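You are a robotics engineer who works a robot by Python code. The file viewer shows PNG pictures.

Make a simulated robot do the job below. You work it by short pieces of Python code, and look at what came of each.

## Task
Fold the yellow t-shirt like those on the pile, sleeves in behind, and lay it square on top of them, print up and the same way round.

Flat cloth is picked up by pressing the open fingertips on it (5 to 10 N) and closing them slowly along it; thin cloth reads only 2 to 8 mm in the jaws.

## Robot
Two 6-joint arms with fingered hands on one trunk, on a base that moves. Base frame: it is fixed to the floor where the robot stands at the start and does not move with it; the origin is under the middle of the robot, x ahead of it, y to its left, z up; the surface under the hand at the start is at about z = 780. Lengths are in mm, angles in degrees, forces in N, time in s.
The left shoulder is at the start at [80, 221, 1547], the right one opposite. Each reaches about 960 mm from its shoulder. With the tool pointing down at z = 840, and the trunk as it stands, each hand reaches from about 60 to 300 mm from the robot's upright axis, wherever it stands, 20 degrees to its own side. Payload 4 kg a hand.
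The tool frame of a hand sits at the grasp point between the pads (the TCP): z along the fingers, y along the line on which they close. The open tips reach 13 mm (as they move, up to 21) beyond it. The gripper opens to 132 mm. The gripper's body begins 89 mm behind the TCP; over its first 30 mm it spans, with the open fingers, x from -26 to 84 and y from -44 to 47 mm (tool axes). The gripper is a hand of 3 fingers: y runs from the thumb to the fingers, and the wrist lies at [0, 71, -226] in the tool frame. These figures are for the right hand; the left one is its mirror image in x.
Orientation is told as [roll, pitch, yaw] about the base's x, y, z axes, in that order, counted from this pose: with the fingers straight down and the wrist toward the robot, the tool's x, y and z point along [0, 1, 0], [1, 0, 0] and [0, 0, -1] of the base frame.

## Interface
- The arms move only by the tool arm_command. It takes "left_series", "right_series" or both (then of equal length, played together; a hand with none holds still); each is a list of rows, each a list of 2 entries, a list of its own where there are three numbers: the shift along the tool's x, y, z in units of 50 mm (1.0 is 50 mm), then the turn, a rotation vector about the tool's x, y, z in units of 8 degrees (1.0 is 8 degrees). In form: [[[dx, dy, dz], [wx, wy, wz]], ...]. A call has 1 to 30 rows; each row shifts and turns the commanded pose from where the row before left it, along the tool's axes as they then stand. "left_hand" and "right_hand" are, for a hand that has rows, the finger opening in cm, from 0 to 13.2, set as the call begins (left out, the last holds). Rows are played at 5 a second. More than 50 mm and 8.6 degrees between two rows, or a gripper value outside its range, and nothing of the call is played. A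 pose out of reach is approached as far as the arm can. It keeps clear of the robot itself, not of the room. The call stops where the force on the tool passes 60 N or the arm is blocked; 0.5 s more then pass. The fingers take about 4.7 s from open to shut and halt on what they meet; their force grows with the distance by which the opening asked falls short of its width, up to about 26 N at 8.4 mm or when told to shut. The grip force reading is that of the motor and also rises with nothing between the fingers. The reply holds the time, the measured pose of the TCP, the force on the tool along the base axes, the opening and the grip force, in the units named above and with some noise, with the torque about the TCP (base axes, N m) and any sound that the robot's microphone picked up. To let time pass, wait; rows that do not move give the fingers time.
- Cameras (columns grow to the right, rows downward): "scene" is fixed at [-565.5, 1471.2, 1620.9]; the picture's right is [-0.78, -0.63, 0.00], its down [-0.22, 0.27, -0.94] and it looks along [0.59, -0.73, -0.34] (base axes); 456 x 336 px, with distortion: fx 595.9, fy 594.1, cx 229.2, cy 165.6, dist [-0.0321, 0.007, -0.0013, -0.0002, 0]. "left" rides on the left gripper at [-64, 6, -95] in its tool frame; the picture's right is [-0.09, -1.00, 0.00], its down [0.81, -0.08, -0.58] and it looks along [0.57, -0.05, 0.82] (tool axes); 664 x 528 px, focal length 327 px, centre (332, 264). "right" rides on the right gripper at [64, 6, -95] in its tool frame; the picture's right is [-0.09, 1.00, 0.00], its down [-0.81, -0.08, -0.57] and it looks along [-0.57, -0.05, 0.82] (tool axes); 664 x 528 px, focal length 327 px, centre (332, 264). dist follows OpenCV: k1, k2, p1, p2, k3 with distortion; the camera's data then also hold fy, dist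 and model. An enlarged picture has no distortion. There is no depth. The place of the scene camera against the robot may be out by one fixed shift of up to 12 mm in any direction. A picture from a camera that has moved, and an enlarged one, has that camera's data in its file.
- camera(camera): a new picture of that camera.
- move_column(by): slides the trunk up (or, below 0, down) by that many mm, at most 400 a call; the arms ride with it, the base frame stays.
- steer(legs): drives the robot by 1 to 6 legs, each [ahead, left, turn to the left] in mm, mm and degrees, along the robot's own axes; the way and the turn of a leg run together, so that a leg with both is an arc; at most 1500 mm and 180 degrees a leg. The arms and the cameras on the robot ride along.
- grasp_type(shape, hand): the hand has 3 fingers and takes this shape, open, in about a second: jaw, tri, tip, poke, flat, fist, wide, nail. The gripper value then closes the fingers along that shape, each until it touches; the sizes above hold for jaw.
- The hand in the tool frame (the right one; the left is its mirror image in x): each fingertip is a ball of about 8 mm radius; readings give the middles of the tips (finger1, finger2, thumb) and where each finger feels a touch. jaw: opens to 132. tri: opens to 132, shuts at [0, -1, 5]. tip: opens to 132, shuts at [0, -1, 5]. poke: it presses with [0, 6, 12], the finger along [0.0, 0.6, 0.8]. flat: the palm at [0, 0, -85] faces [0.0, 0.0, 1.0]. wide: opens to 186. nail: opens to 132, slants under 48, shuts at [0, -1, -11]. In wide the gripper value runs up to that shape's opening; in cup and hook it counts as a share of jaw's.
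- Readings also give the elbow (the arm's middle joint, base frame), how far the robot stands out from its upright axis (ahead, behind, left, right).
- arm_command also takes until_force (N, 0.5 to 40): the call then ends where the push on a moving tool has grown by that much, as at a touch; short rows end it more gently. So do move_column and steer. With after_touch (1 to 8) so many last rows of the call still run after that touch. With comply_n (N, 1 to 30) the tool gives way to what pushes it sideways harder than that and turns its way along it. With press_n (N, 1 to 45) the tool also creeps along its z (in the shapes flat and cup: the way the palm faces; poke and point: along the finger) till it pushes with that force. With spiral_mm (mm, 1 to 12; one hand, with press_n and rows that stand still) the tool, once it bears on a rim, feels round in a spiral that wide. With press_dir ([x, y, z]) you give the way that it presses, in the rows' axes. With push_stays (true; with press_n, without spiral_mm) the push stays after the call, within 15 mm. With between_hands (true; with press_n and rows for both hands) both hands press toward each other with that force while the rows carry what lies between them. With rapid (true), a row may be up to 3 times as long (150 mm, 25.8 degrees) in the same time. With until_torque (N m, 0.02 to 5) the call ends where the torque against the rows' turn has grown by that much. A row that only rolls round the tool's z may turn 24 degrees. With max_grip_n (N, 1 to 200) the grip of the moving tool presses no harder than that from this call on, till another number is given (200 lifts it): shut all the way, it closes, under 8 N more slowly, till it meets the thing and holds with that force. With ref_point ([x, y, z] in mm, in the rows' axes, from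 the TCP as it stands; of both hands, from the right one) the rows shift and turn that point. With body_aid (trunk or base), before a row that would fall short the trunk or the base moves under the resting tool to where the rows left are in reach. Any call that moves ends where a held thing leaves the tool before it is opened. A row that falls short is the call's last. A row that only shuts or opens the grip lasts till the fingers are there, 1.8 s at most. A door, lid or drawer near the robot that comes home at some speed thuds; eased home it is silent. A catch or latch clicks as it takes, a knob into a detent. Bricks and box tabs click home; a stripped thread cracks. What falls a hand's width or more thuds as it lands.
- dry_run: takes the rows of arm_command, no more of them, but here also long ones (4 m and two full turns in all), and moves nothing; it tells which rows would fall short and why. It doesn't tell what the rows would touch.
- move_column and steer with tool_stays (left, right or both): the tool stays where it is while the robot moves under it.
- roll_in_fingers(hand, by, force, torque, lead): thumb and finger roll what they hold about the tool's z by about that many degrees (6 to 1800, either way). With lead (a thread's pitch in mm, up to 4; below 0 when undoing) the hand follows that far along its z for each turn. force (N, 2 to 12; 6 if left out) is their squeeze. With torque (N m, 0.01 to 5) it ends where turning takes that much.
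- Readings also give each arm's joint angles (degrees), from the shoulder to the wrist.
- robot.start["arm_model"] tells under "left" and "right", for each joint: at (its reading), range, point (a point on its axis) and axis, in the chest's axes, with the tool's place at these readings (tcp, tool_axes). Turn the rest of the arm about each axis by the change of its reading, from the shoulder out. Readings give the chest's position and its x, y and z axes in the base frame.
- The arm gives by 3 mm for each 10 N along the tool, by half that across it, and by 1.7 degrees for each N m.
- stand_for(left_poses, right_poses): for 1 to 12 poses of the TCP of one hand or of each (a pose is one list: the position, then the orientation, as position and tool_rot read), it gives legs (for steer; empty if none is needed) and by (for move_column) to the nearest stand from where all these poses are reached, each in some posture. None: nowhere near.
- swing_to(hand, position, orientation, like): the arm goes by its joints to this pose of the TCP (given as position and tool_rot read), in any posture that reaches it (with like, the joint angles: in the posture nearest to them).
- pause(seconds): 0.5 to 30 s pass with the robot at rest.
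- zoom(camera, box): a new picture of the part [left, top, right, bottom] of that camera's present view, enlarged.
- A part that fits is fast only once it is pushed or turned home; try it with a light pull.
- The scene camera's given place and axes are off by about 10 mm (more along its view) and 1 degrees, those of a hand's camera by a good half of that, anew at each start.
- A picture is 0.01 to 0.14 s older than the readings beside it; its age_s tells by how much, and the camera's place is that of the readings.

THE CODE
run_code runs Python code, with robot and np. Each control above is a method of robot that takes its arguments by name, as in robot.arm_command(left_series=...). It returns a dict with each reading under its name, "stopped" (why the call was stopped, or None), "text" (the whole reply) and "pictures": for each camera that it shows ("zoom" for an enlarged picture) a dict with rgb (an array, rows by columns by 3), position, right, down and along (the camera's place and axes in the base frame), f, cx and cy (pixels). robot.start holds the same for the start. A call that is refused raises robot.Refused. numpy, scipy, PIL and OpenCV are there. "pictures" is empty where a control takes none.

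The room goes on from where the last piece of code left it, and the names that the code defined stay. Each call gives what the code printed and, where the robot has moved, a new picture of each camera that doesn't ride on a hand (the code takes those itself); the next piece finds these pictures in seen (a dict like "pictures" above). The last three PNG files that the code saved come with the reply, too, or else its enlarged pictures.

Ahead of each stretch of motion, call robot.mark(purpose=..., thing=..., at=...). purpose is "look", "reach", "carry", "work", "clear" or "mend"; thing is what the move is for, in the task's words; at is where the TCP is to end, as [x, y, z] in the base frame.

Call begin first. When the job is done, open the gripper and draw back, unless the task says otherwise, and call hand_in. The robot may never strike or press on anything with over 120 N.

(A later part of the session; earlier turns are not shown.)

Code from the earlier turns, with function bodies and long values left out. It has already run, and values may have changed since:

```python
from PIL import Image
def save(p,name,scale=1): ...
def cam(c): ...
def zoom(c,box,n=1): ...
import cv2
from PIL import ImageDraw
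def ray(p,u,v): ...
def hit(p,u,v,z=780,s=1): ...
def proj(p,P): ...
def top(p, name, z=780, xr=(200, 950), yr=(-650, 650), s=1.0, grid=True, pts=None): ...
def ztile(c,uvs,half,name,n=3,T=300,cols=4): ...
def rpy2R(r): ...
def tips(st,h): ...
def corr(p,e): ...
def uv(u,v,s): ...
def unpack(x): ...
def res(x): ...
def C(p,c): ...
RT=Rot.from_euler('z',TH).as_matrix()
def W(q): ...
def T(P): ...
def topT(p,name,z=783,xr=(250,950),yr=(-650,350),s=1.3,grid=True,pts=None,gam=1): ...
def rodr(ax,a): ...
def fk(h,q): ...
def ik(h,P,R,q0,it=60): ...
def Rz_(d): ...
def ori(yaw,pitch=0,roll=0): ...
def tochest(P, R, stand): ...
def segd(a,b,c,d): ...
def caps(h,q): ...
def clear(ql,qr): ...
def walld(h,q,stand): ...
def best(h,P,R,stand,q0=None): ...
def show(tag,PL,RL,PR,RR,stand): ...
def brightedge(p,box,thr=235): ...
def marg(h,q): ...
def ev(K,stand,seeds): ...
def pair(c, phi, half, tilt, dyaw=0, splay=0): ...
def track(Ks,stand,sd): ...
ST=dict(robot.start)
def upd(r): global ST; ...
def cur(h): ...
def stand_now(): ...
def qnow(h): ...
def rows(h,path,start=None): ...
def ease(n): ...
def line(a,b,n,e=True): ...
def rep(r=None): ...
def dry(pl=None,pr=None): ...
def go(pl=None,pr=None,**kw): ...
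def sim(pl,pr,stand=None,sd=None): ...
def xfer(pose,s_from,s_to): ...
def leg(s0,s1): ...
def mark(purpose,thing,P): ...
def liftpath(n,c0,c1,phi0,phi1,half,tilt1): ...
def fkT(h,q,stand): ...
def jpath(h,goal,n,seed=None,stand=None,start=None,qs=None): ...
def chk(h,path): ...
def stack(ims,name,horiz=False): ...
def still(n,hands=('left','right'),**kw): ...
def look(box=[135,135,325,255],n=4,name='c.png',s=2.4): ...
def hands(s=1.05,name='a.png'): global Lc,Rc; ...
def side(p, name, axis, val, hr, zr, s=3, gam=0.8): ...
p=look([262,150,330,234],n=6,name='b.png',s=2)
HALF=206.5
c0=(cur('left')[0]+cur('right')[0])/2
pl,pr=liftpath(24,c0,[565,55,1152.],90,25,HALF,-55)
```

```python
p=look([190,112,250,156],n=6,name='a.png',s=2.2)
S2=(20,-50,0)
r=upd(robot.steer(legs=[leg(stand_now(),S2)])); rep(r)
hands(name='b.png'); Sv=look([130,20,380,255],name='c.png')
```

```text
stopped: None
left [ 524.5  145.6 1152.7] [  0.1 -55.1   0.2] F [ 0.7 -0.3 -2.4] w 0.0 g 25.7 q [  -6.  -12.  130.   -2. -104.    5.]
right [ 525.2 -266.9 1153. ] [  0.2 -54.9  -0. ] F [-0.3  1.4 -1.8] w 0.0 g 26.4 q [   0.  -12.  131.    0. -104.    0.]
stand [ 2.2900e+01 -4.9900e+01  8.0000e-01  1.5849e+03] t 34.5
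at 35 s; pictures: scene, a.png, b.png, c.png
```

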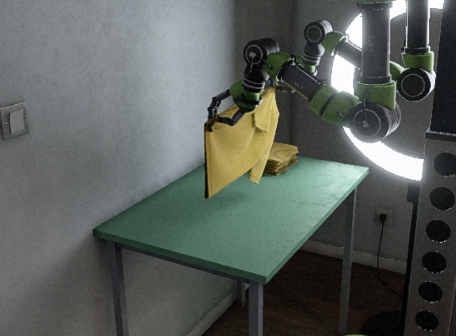

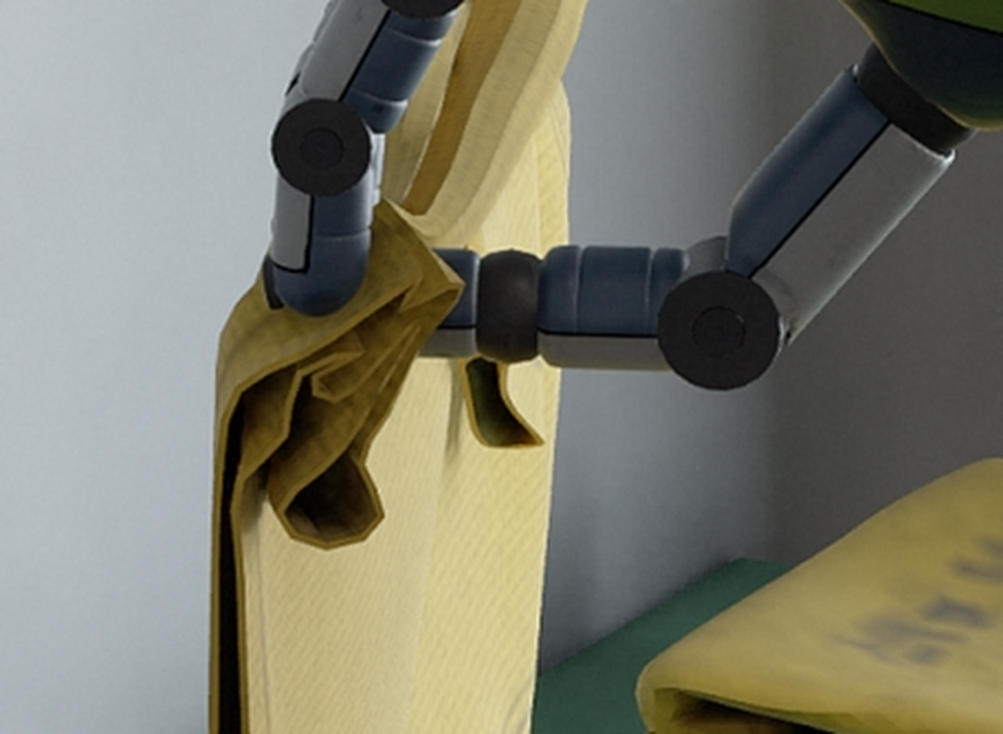

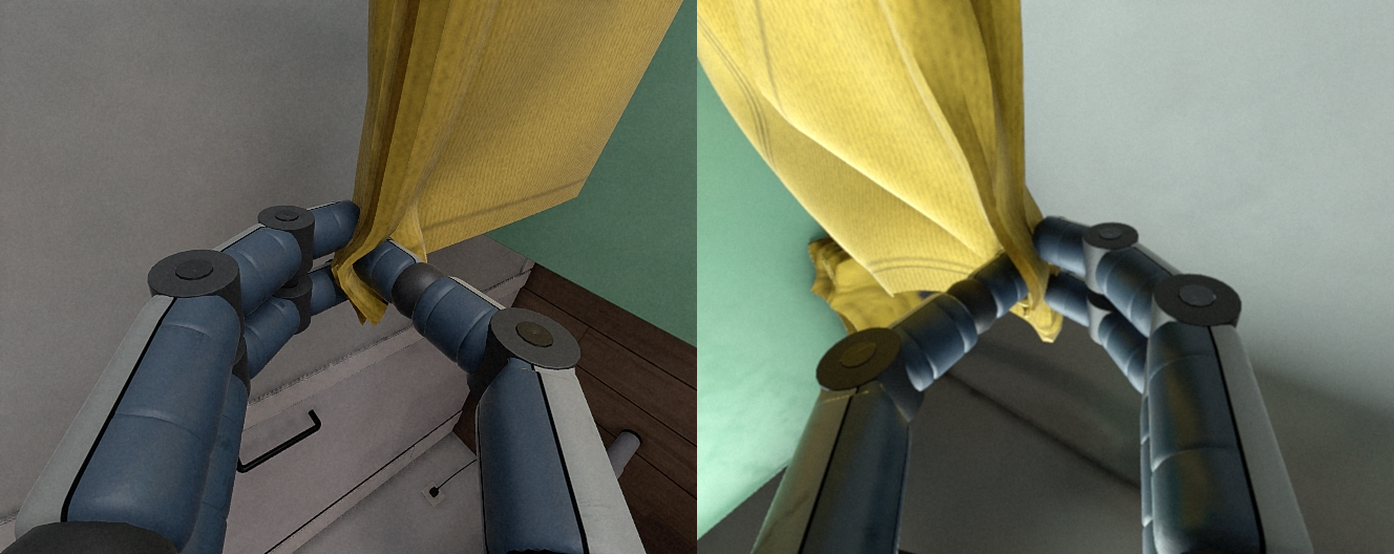

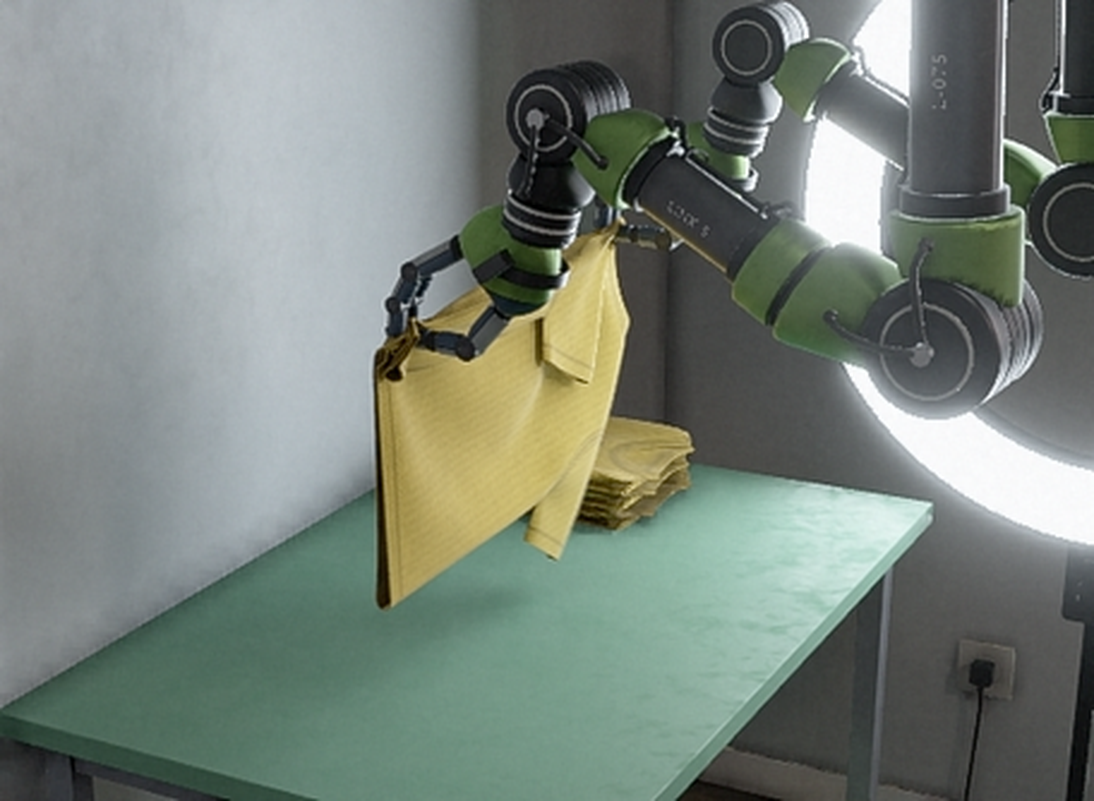

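```python
p=look([190,60,310,205],n=6,name='b.png',s=2.2)
side(p,'a.png','a',535,(-380,220),(770,1200),s=2)
```

```text
at 37 s; pictures: b.png, a.png
```

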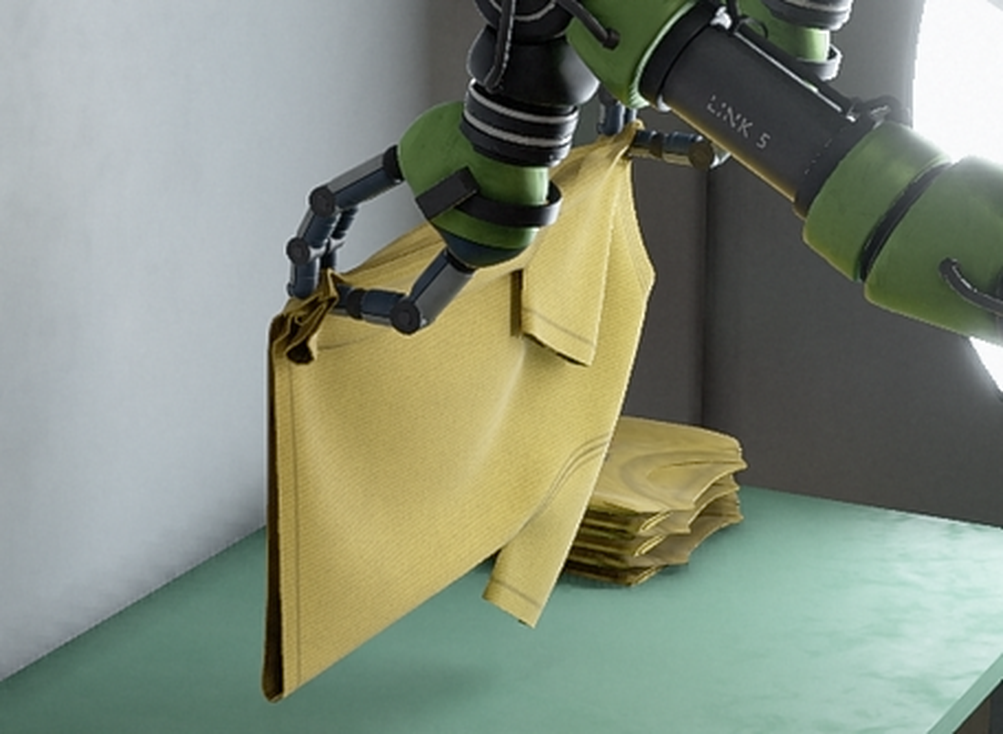

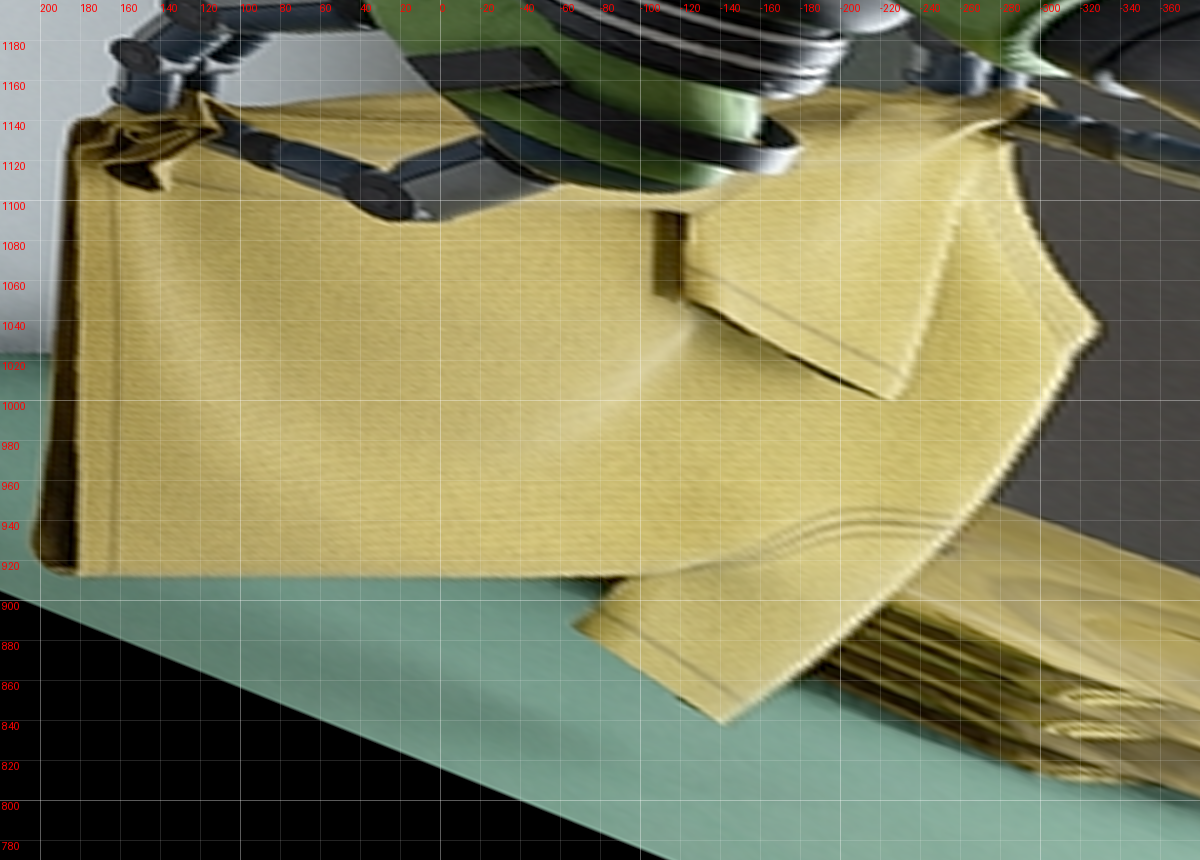

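```python
from scipy.interpolate import PchipInterpolator
def pairpath(keys,n,dyaw=0,e=True):
    # keys: rows [a,b,z,phi,half,tilt,splay]
    k=np.array(keys,float); d=np.r_[0,np.cumsum(np.linalg.norm(np.diff(k*[1,1,1,3,1,2,2],axis=0),axis=1))]; d/=d[-1]
    f=PchipInterpolator(d,k); out=[pair(x[:3],x[3],x[4],x[5],dyaw,x[6]) for x in f(ease(n) if e else np.arange(1,n+1)/n)]
    return [(o[0],o[1]) for o in out],[(o[2],o[3]) for o in out]
B0=-60.6
pl,pr=pairpath([[525,B0,1152.8,0,206.5,-55,0],[555,B0,1122,0,207.5,-55,0],[625,B0,1075,0,208,-55,0],[690,B0,1020,0,208,-55,0],[760,B0,958,0,208,-55,0]],14)
chk('left',pl); sim(pl,pr); dry(pl,pr)
mark('work','yellow t-shirt',[760,B0-208,958])
go(pl,pr)
hands(); Sv=look([150,90,310,240],name='b.png')
```

```text
left max step 28.0 0.3 min z 958
marg [13, 14, 17, 19, 21, 24, 27, 31, 35, 39, 42, 46, 42, 36] 
clr [241, 242, 243, 243, 243, 243, 243, 243, 244, 244, 244, 244, 244, 244] 
wall [331, 320, 305, 286, 264, 242, 220, 198, 178, 159, 142, 127, 114, 105] [ -3.  25.  52.  -1. -62.   3.] [  1.  23.  54.  -0. -62.   0.]
every row is in reach
left fingertips at the last pose, as now bent (base frame): [[733.0, 261.0, 958.0], [728.0, 285.0, 957.0], [721.0, 271.0, 949.0]]
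right fingertips at the last pose, as now bent (base frame): [[803.0, -125.0, 963.0], [808.0, -149.0, 963.0], [795.0, -139.0, 950.0]]
stopped: None
left [760.4 147.  958.2] [  0.1 -55.2   0.2] F [ 0.2 -1.1 -2. ] w 0.0 g 25.5 q [ -3.  24.  54.  -1. -62.   3.]
right [ 760.5 -269.6  958. ] [  0.3 -55.   -0.1] F [-0.3  2.3 -1.5] w 0.0 g 25.8 q [  0.  23.  55.   0. -63.  -0.]
stand [ 2.2900e+01 -4.9900e+01  8.0000e-01  1.5849e+03] t 40.0
wall s 18
at 41 s; pictures: scene, a.png, b.png
```

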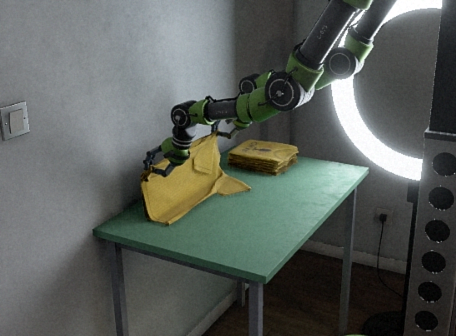

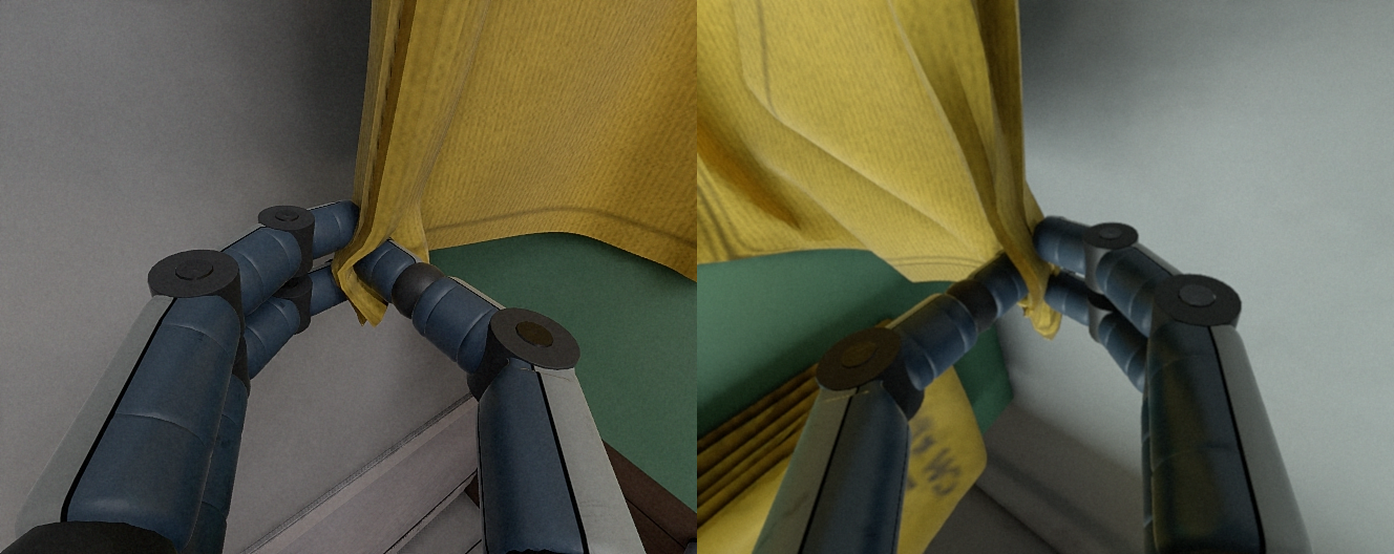

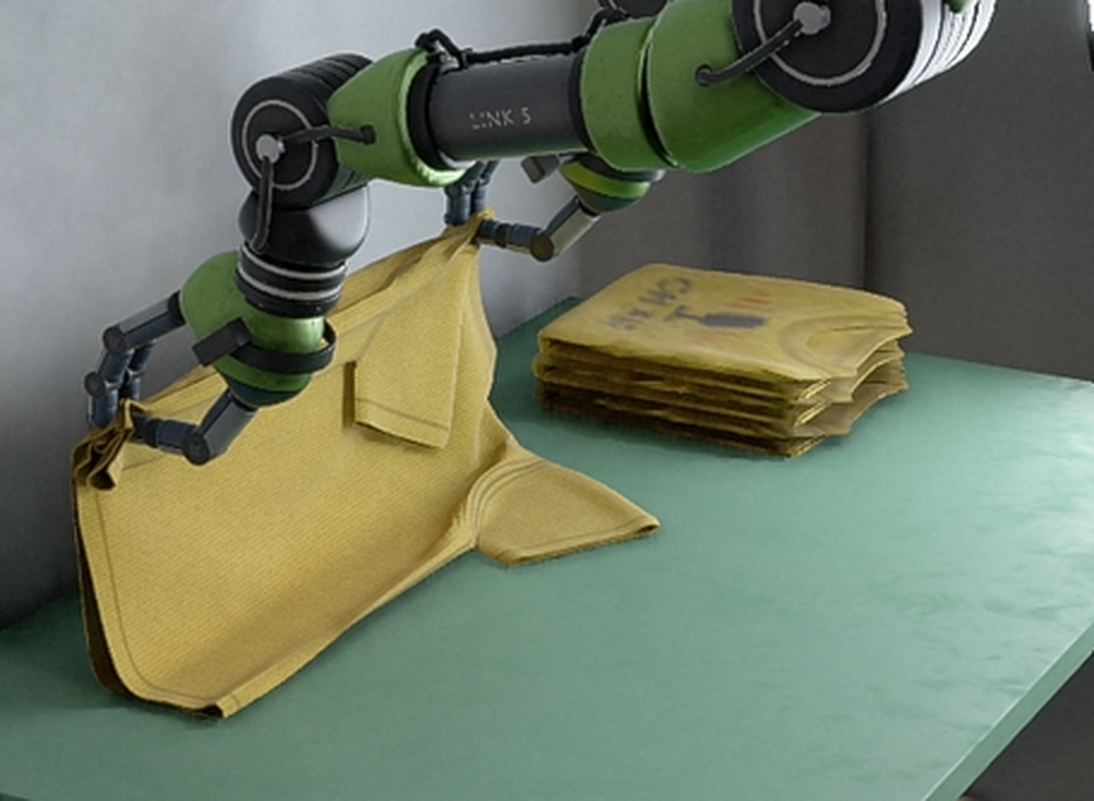

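```python
p=look([140,160,260,232],n=6,name='b.png',s=2.6)
a=topT(p,None,z=784,xr=(500,850),yr=(-350,250),s=2)
b=side(p,None,'b',174,(620,820),(770,980),s=3)
stack([a,b],'a.png')
```

```text
at 41 s; pictures: b.png, a.png
```

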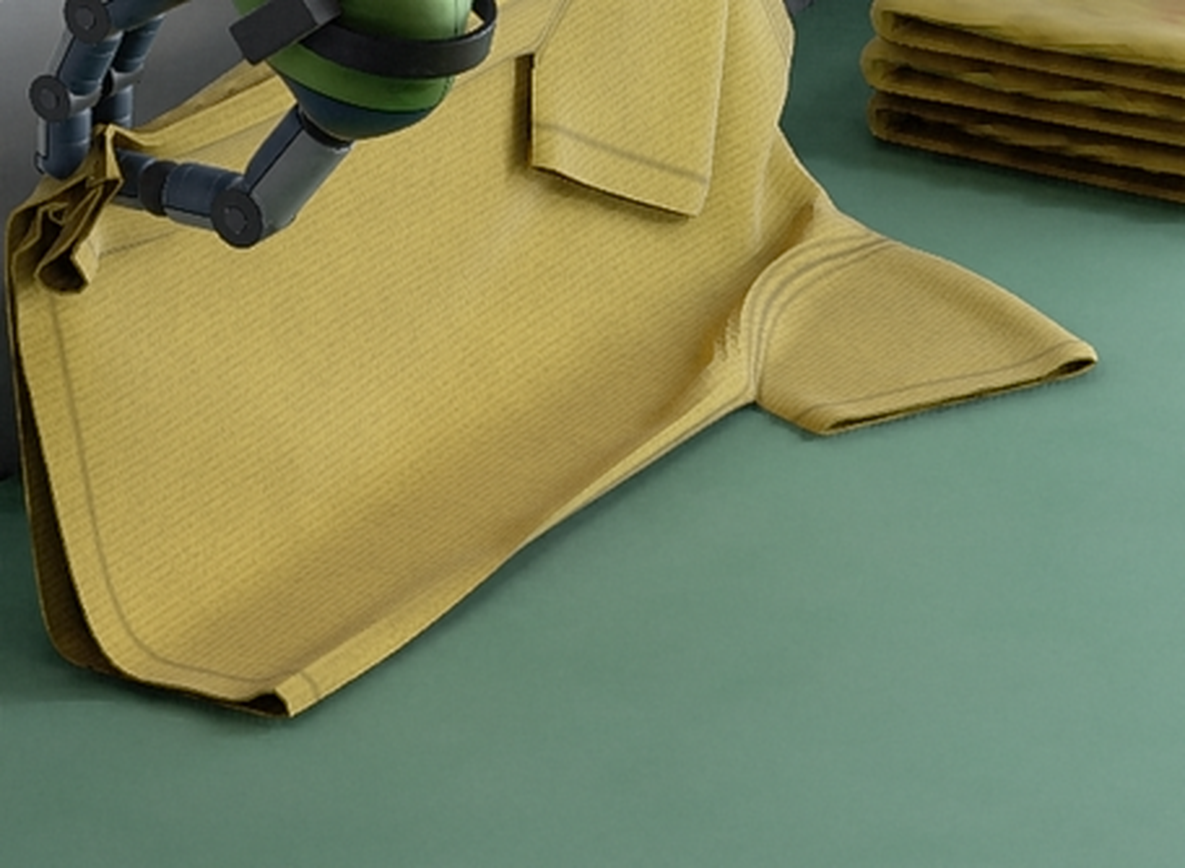

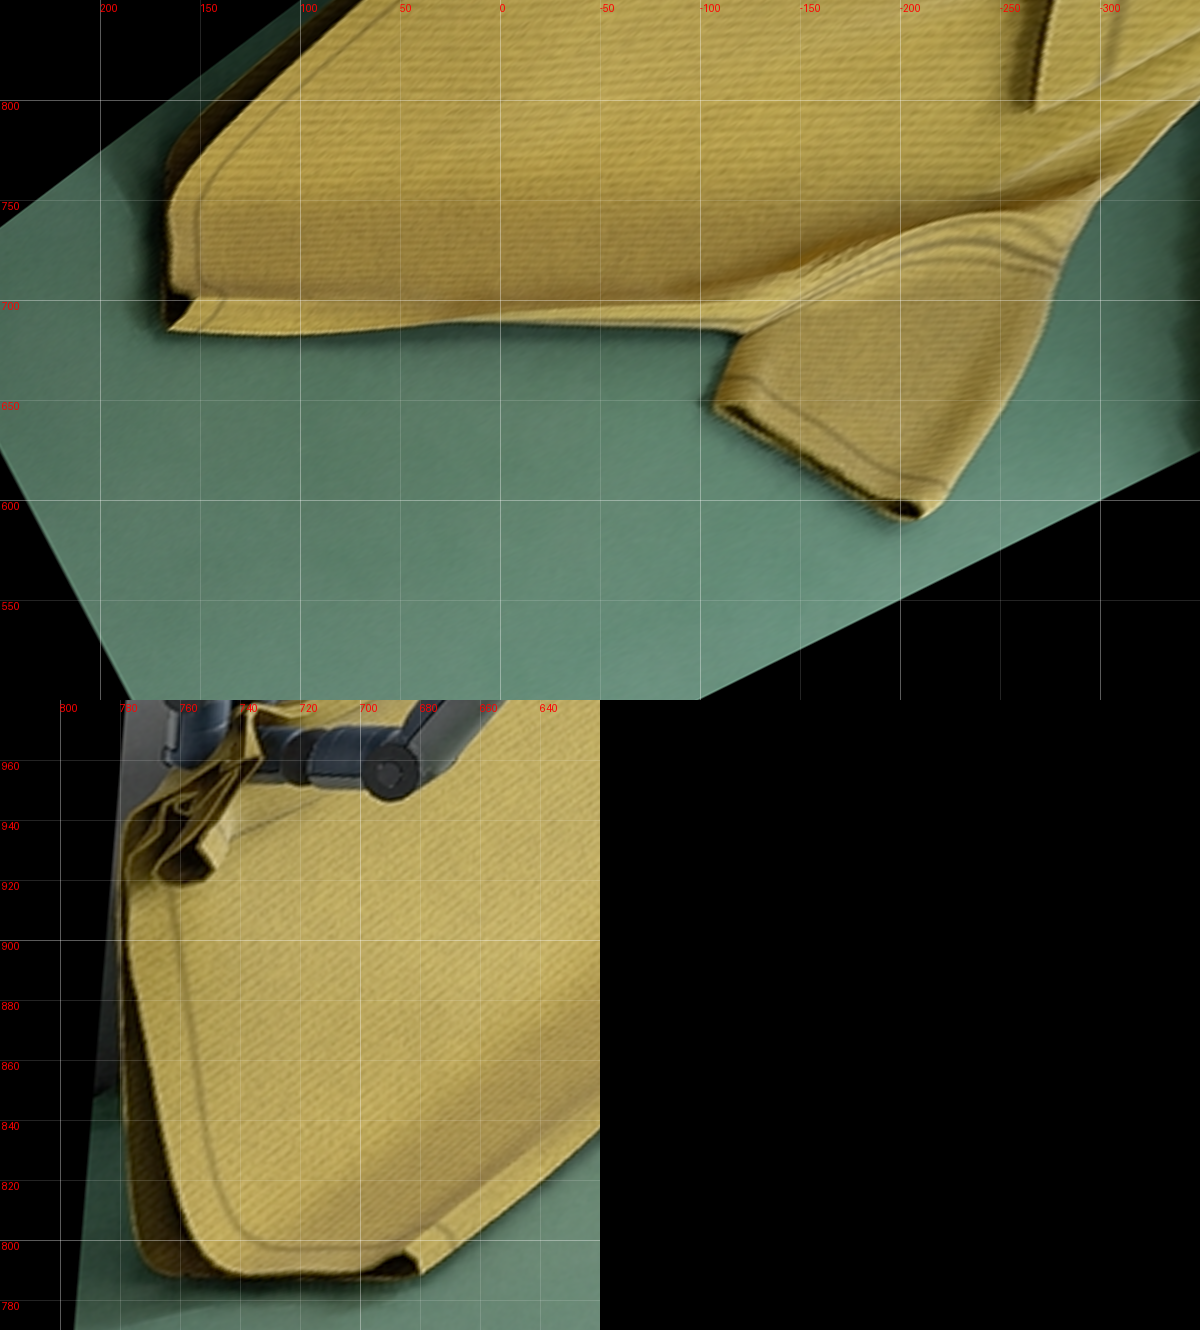

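```python
B0=-61
pl,pr=pairpath([[760.5,B0,958,0,208,-55,0],[742,B0,948,0,208,-54,0],[718,B0,927,0,208,-52,0],[680,B0,895,0,208,-49,0],[640,B0,860,0,208,-46,0],[605,B0,827,0,208,-43,0],[587,B0,811,0,208,-42,0]],16)
sim(pl,pr)
mark('work','yellow t-shirt',[587,B0-208,811])
go(pl,pr)
hands(); Sv=look([150,120,310,240],name='b.png'); topT(Sv,'c.png',z=790,xr=(480,850),yr=(-400,250),s=2)
```

```text
marg [37, 39, 40, 40, 40, 40, 40, 40, 40, 40, 39, 38, 37, 36, 35, 35] 
clr [244, 244, 244, 244, 244, 244, 244, 244, 244, 244, 244, 244, 244, 244, 244, 244] 
wall [112, 121, 130, 141, 153, 165, 179, 193, 206, 220, 232, 243, 253, 262, 270, 276] [ -4.  11.  50.  -0. -59.   4.] [  1.   9.  52.  -0. -60.   0.]
stopped: None
left [586.1 147.1 811.2] [  0.  -42.1  -0.4] F [ 0.2 -1.4 -0.5] w 0.0 g 26.1 q [ -4.  10.  52.  -0. -60.   3.]
right [ 586.9 -268.9  811.1] [ -0.  -42.3  -0. ] F [ 0.1  1.6 -1.1] w 0.0 g 26.0 q [  0.   9.  53.   0. -60.   0.]
stand [ 2.2900e+01 -4.9900e+01  8.0000e-01  1.5849e+03] t 44.3
wall s 20
at 44 s; pictures: scene, a.png, b.png, c.png
```

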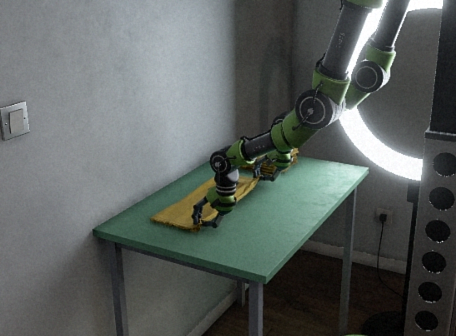

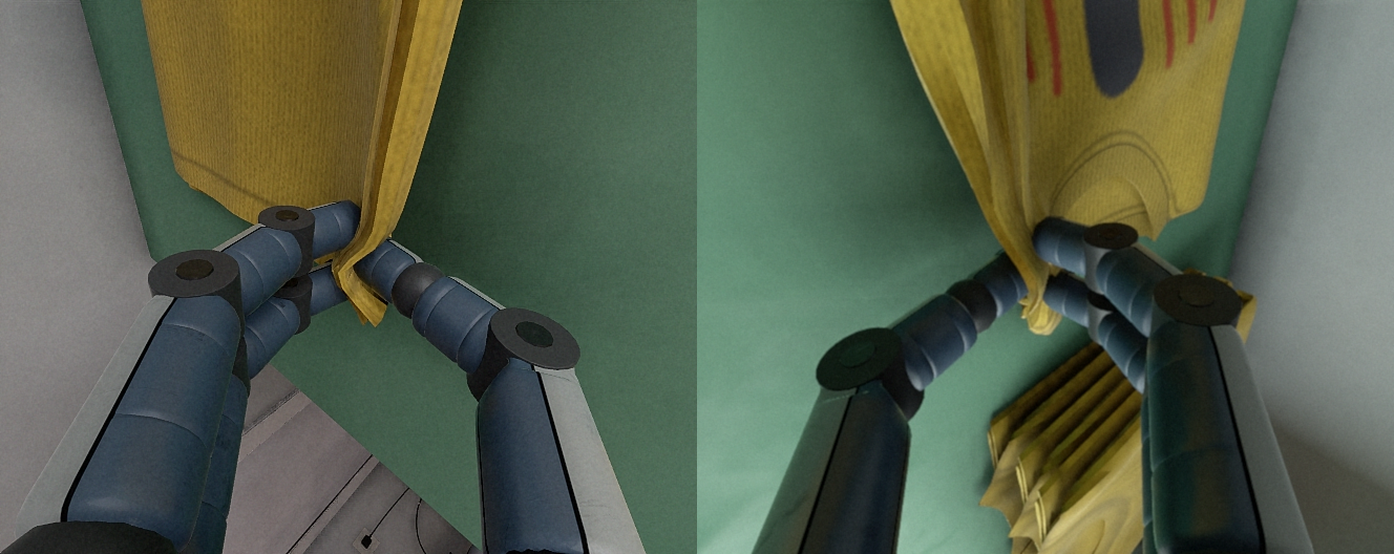

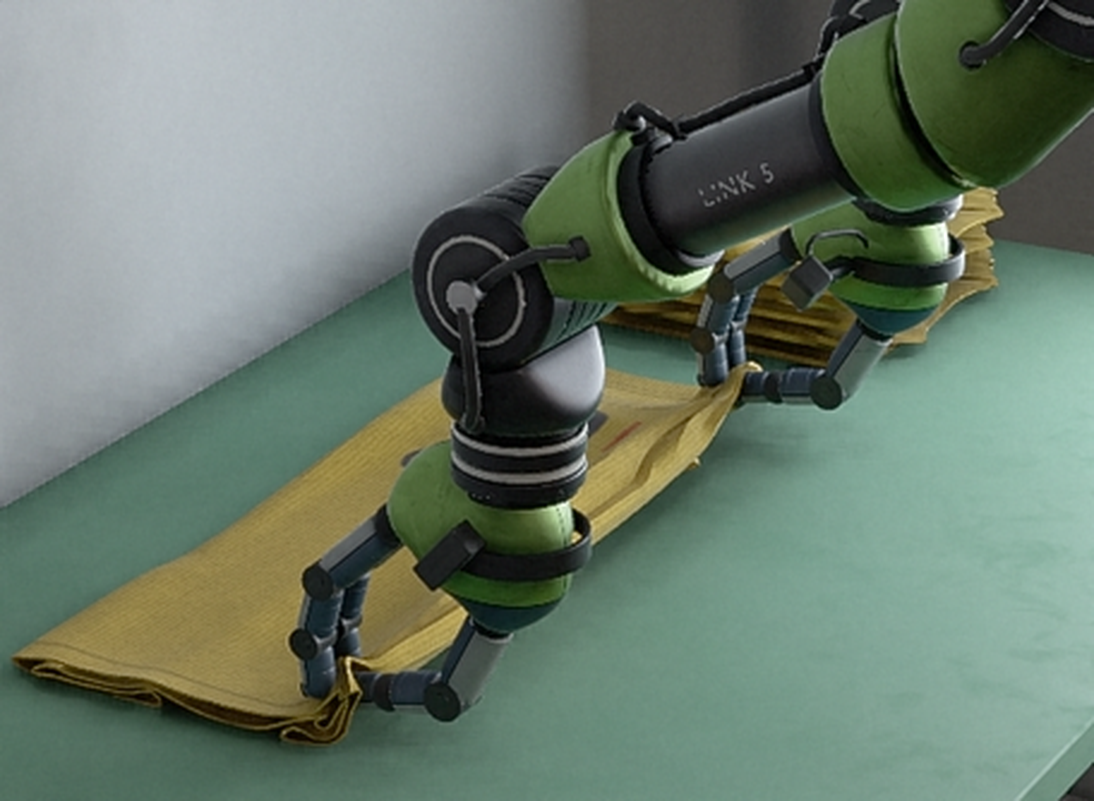

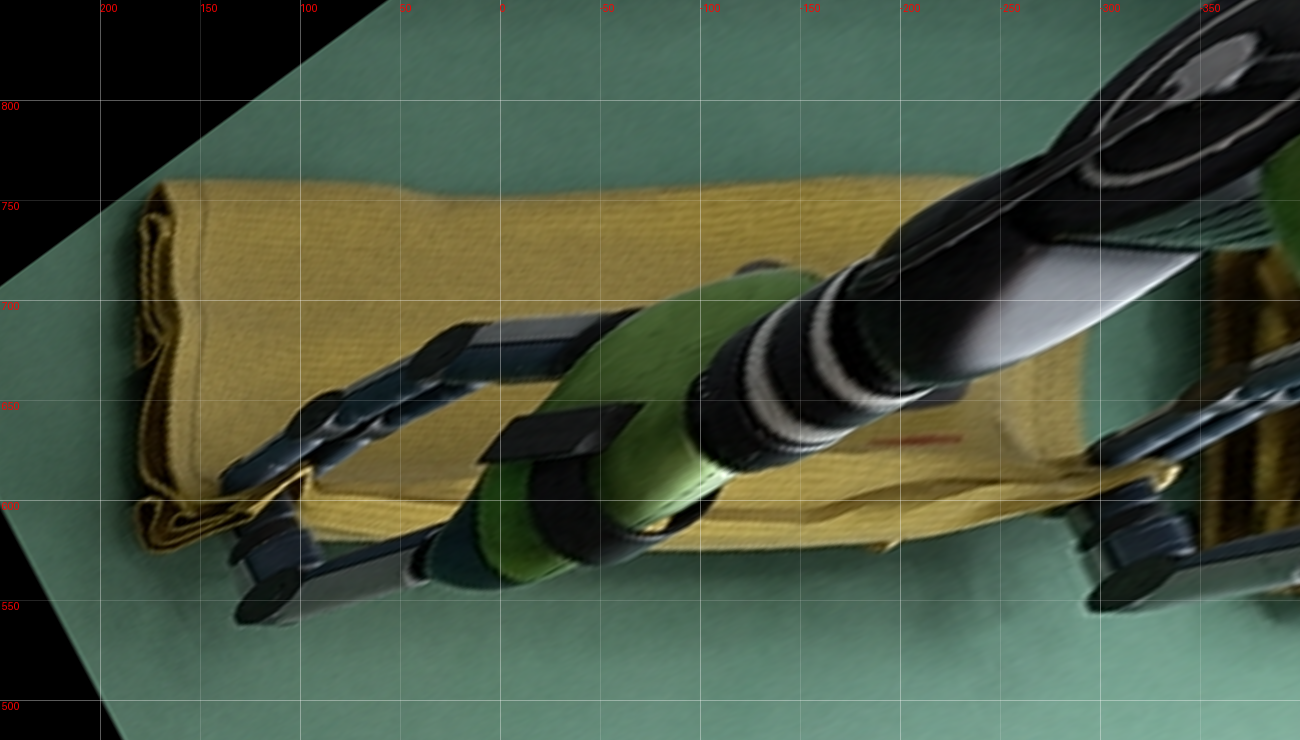

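```python
p=look([148,206,208,236],n=8,name='b.png',s=2.6)
side(p,'a.png','b',174,(550,780),(770,840),s=6)
p2=look([228,165,278,200],n=8,name='c.png',s=2.2)
```

```text
at 44 s; pictures: b.png, a.png, c.png
```

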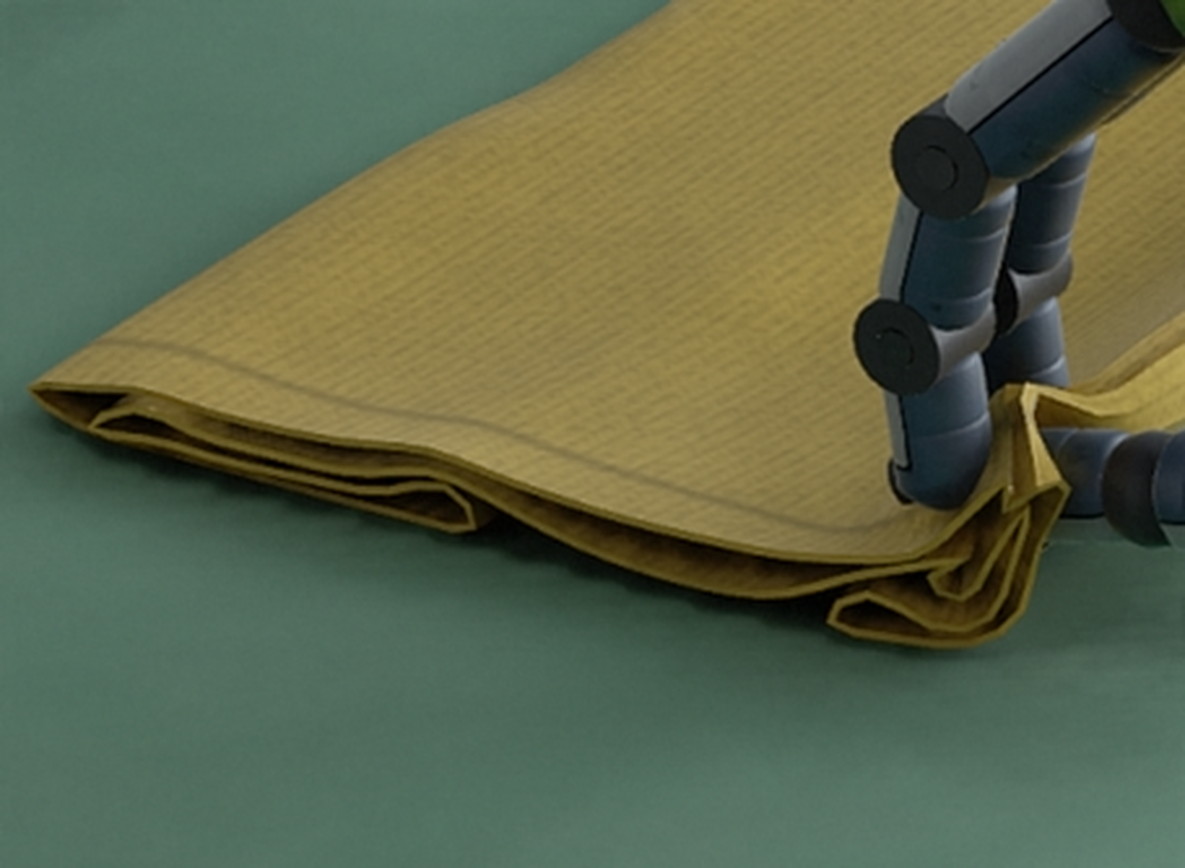

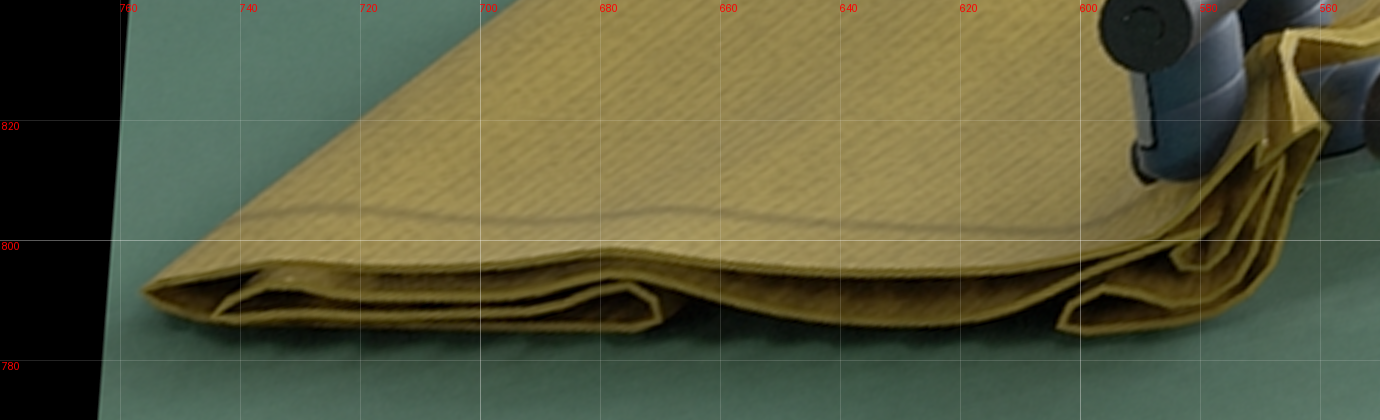

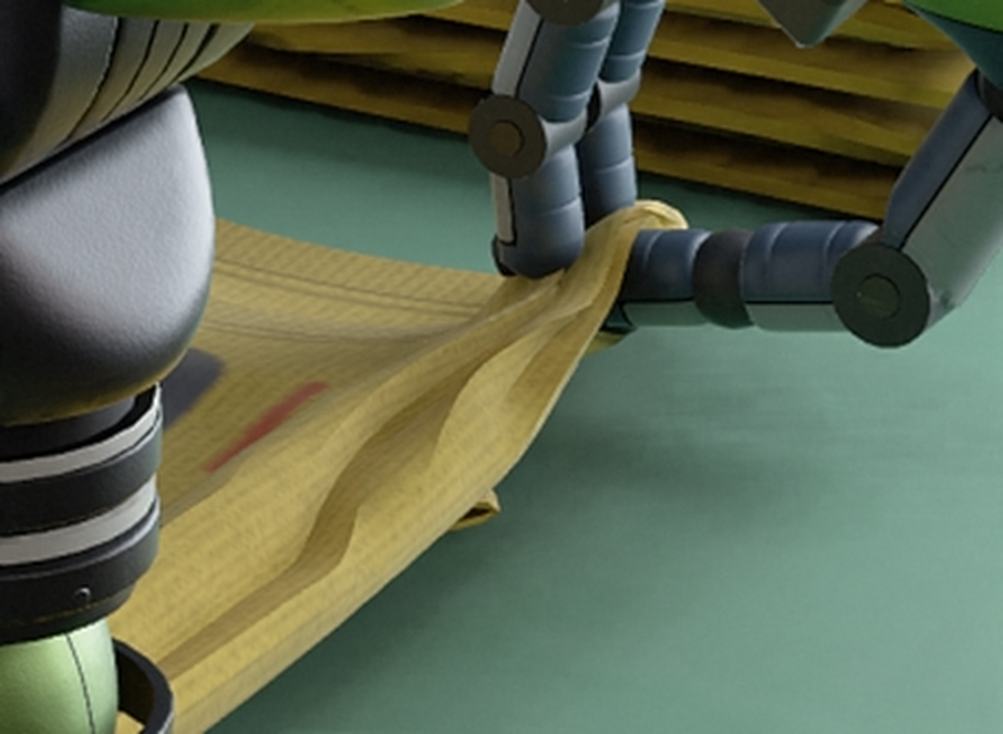

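```python
def hold(a,n): return [a]*n
def pp(keys,n,**k): return pairpath(keys,n,**k)
a1,b1=pp([[586.5,B0,811,0,208,-42,0],[585,B0,818,0,208,-42,0]],7,e=False)
a2,b2=pp([[585,B0,818,0,208,-42,0],[570,B0,821,0,208,-42,0],[555,B0,832,0,208,-41,0],[540,B0,890,0,208,-32,0]],9)
pl,pr=a1+a2,b1+b2
sim(pl,pr)
mark('clear','yellow t-shirt',[540,B0-208,890])
go(pl,pr,left_hand=5.0,right_hand=5.0)
hands(); Sv=look([150,150,290,240],name='b.png'); topT(Sv,'c.png',z=790,xr=(480,850),yr=(-400,250),s=2)
```

```text
marg [35, 36, 36, 37, 37, 38, 38, 40, 43, 47, 46, 42, 37, 33, 29, 25] 
clr [243, 244, 244, 244, 244, 244, 244, 244, 244, 244, 244, 244, 244, 244, 244, 244] 
wall [277, 277, 277, 278, 278, 278, 278, 285, 294, 305, 311, 316, 319, 321, 322, 322] [ -5.   2.  79.   1. -89.   4.] [  1.   1.  80.   0. -89.   0.]
stopped: None
left [540.4 147.  890.5] [ -0.1 -32.    0.1] F [ 0.   0.  -0.8] w 49.7 g 0.1 q [ -4.   2.  79.   1. -89.   4.]
right [ 539.8 -268.3  890.1] [ -0.2 -32.    0.1] F [-0.4  0.1 -0.9] w 50.0 g 0.0 q [  0.   1.  80.  -0. -89.   0.]
stand [ 2.2900e+01 -4.9900e+01  8.0000e-01  1.5849e+03] t 48.0
wall s 13
at 48 s; pictures: scene, a.png, b.png, c.png
```

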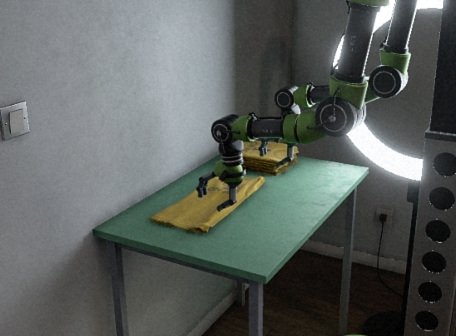

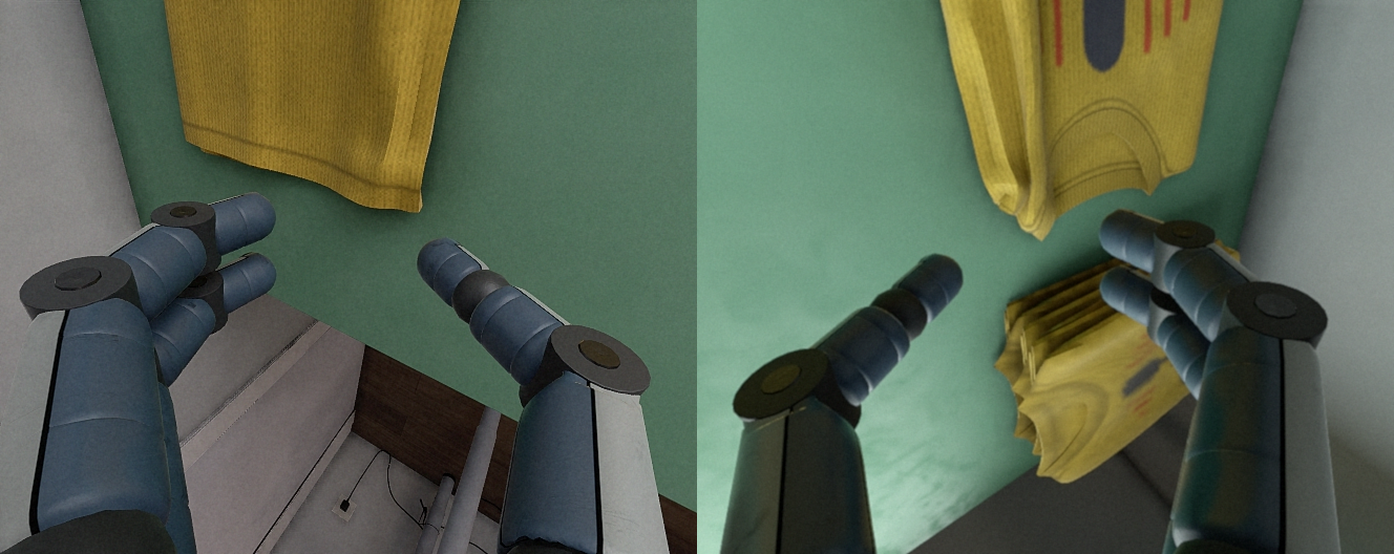

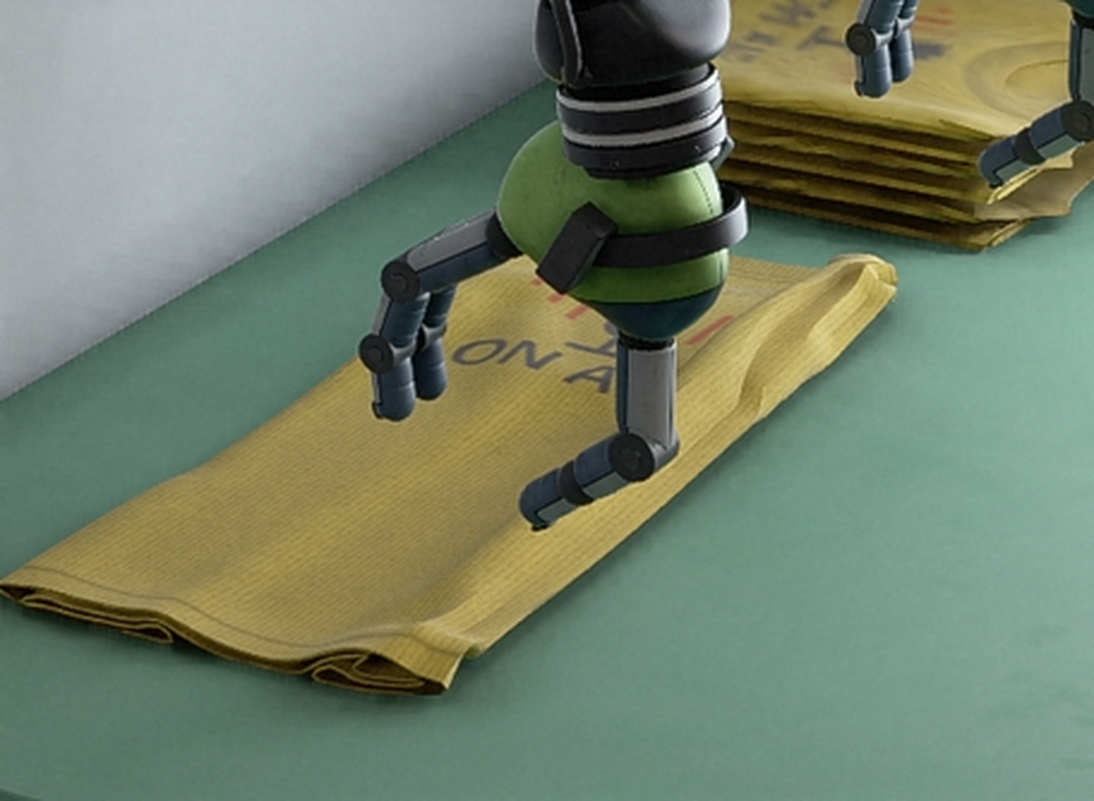

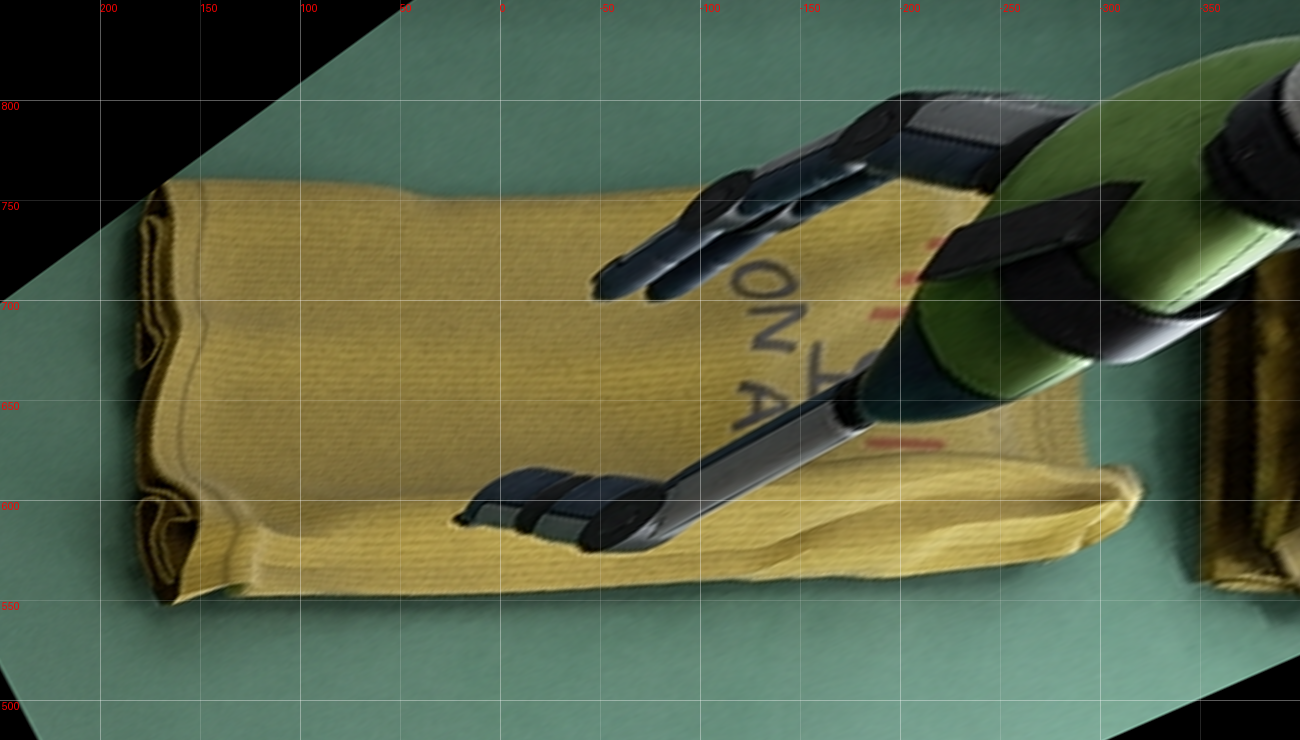

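```python
Rz1=C(zoom('right',[200,0,520,250],4),'R'); save(Rz1,'a.png',1.8)
p=look([226,166,276,204],n=8,name='b.png',s=2.4)
topT(Rz1,'c.png',z=793,xr=(530,800),yr=(-360,-130),s=4)
```

```text
at 48 s; pictures: a.png, b.png, c.png
```

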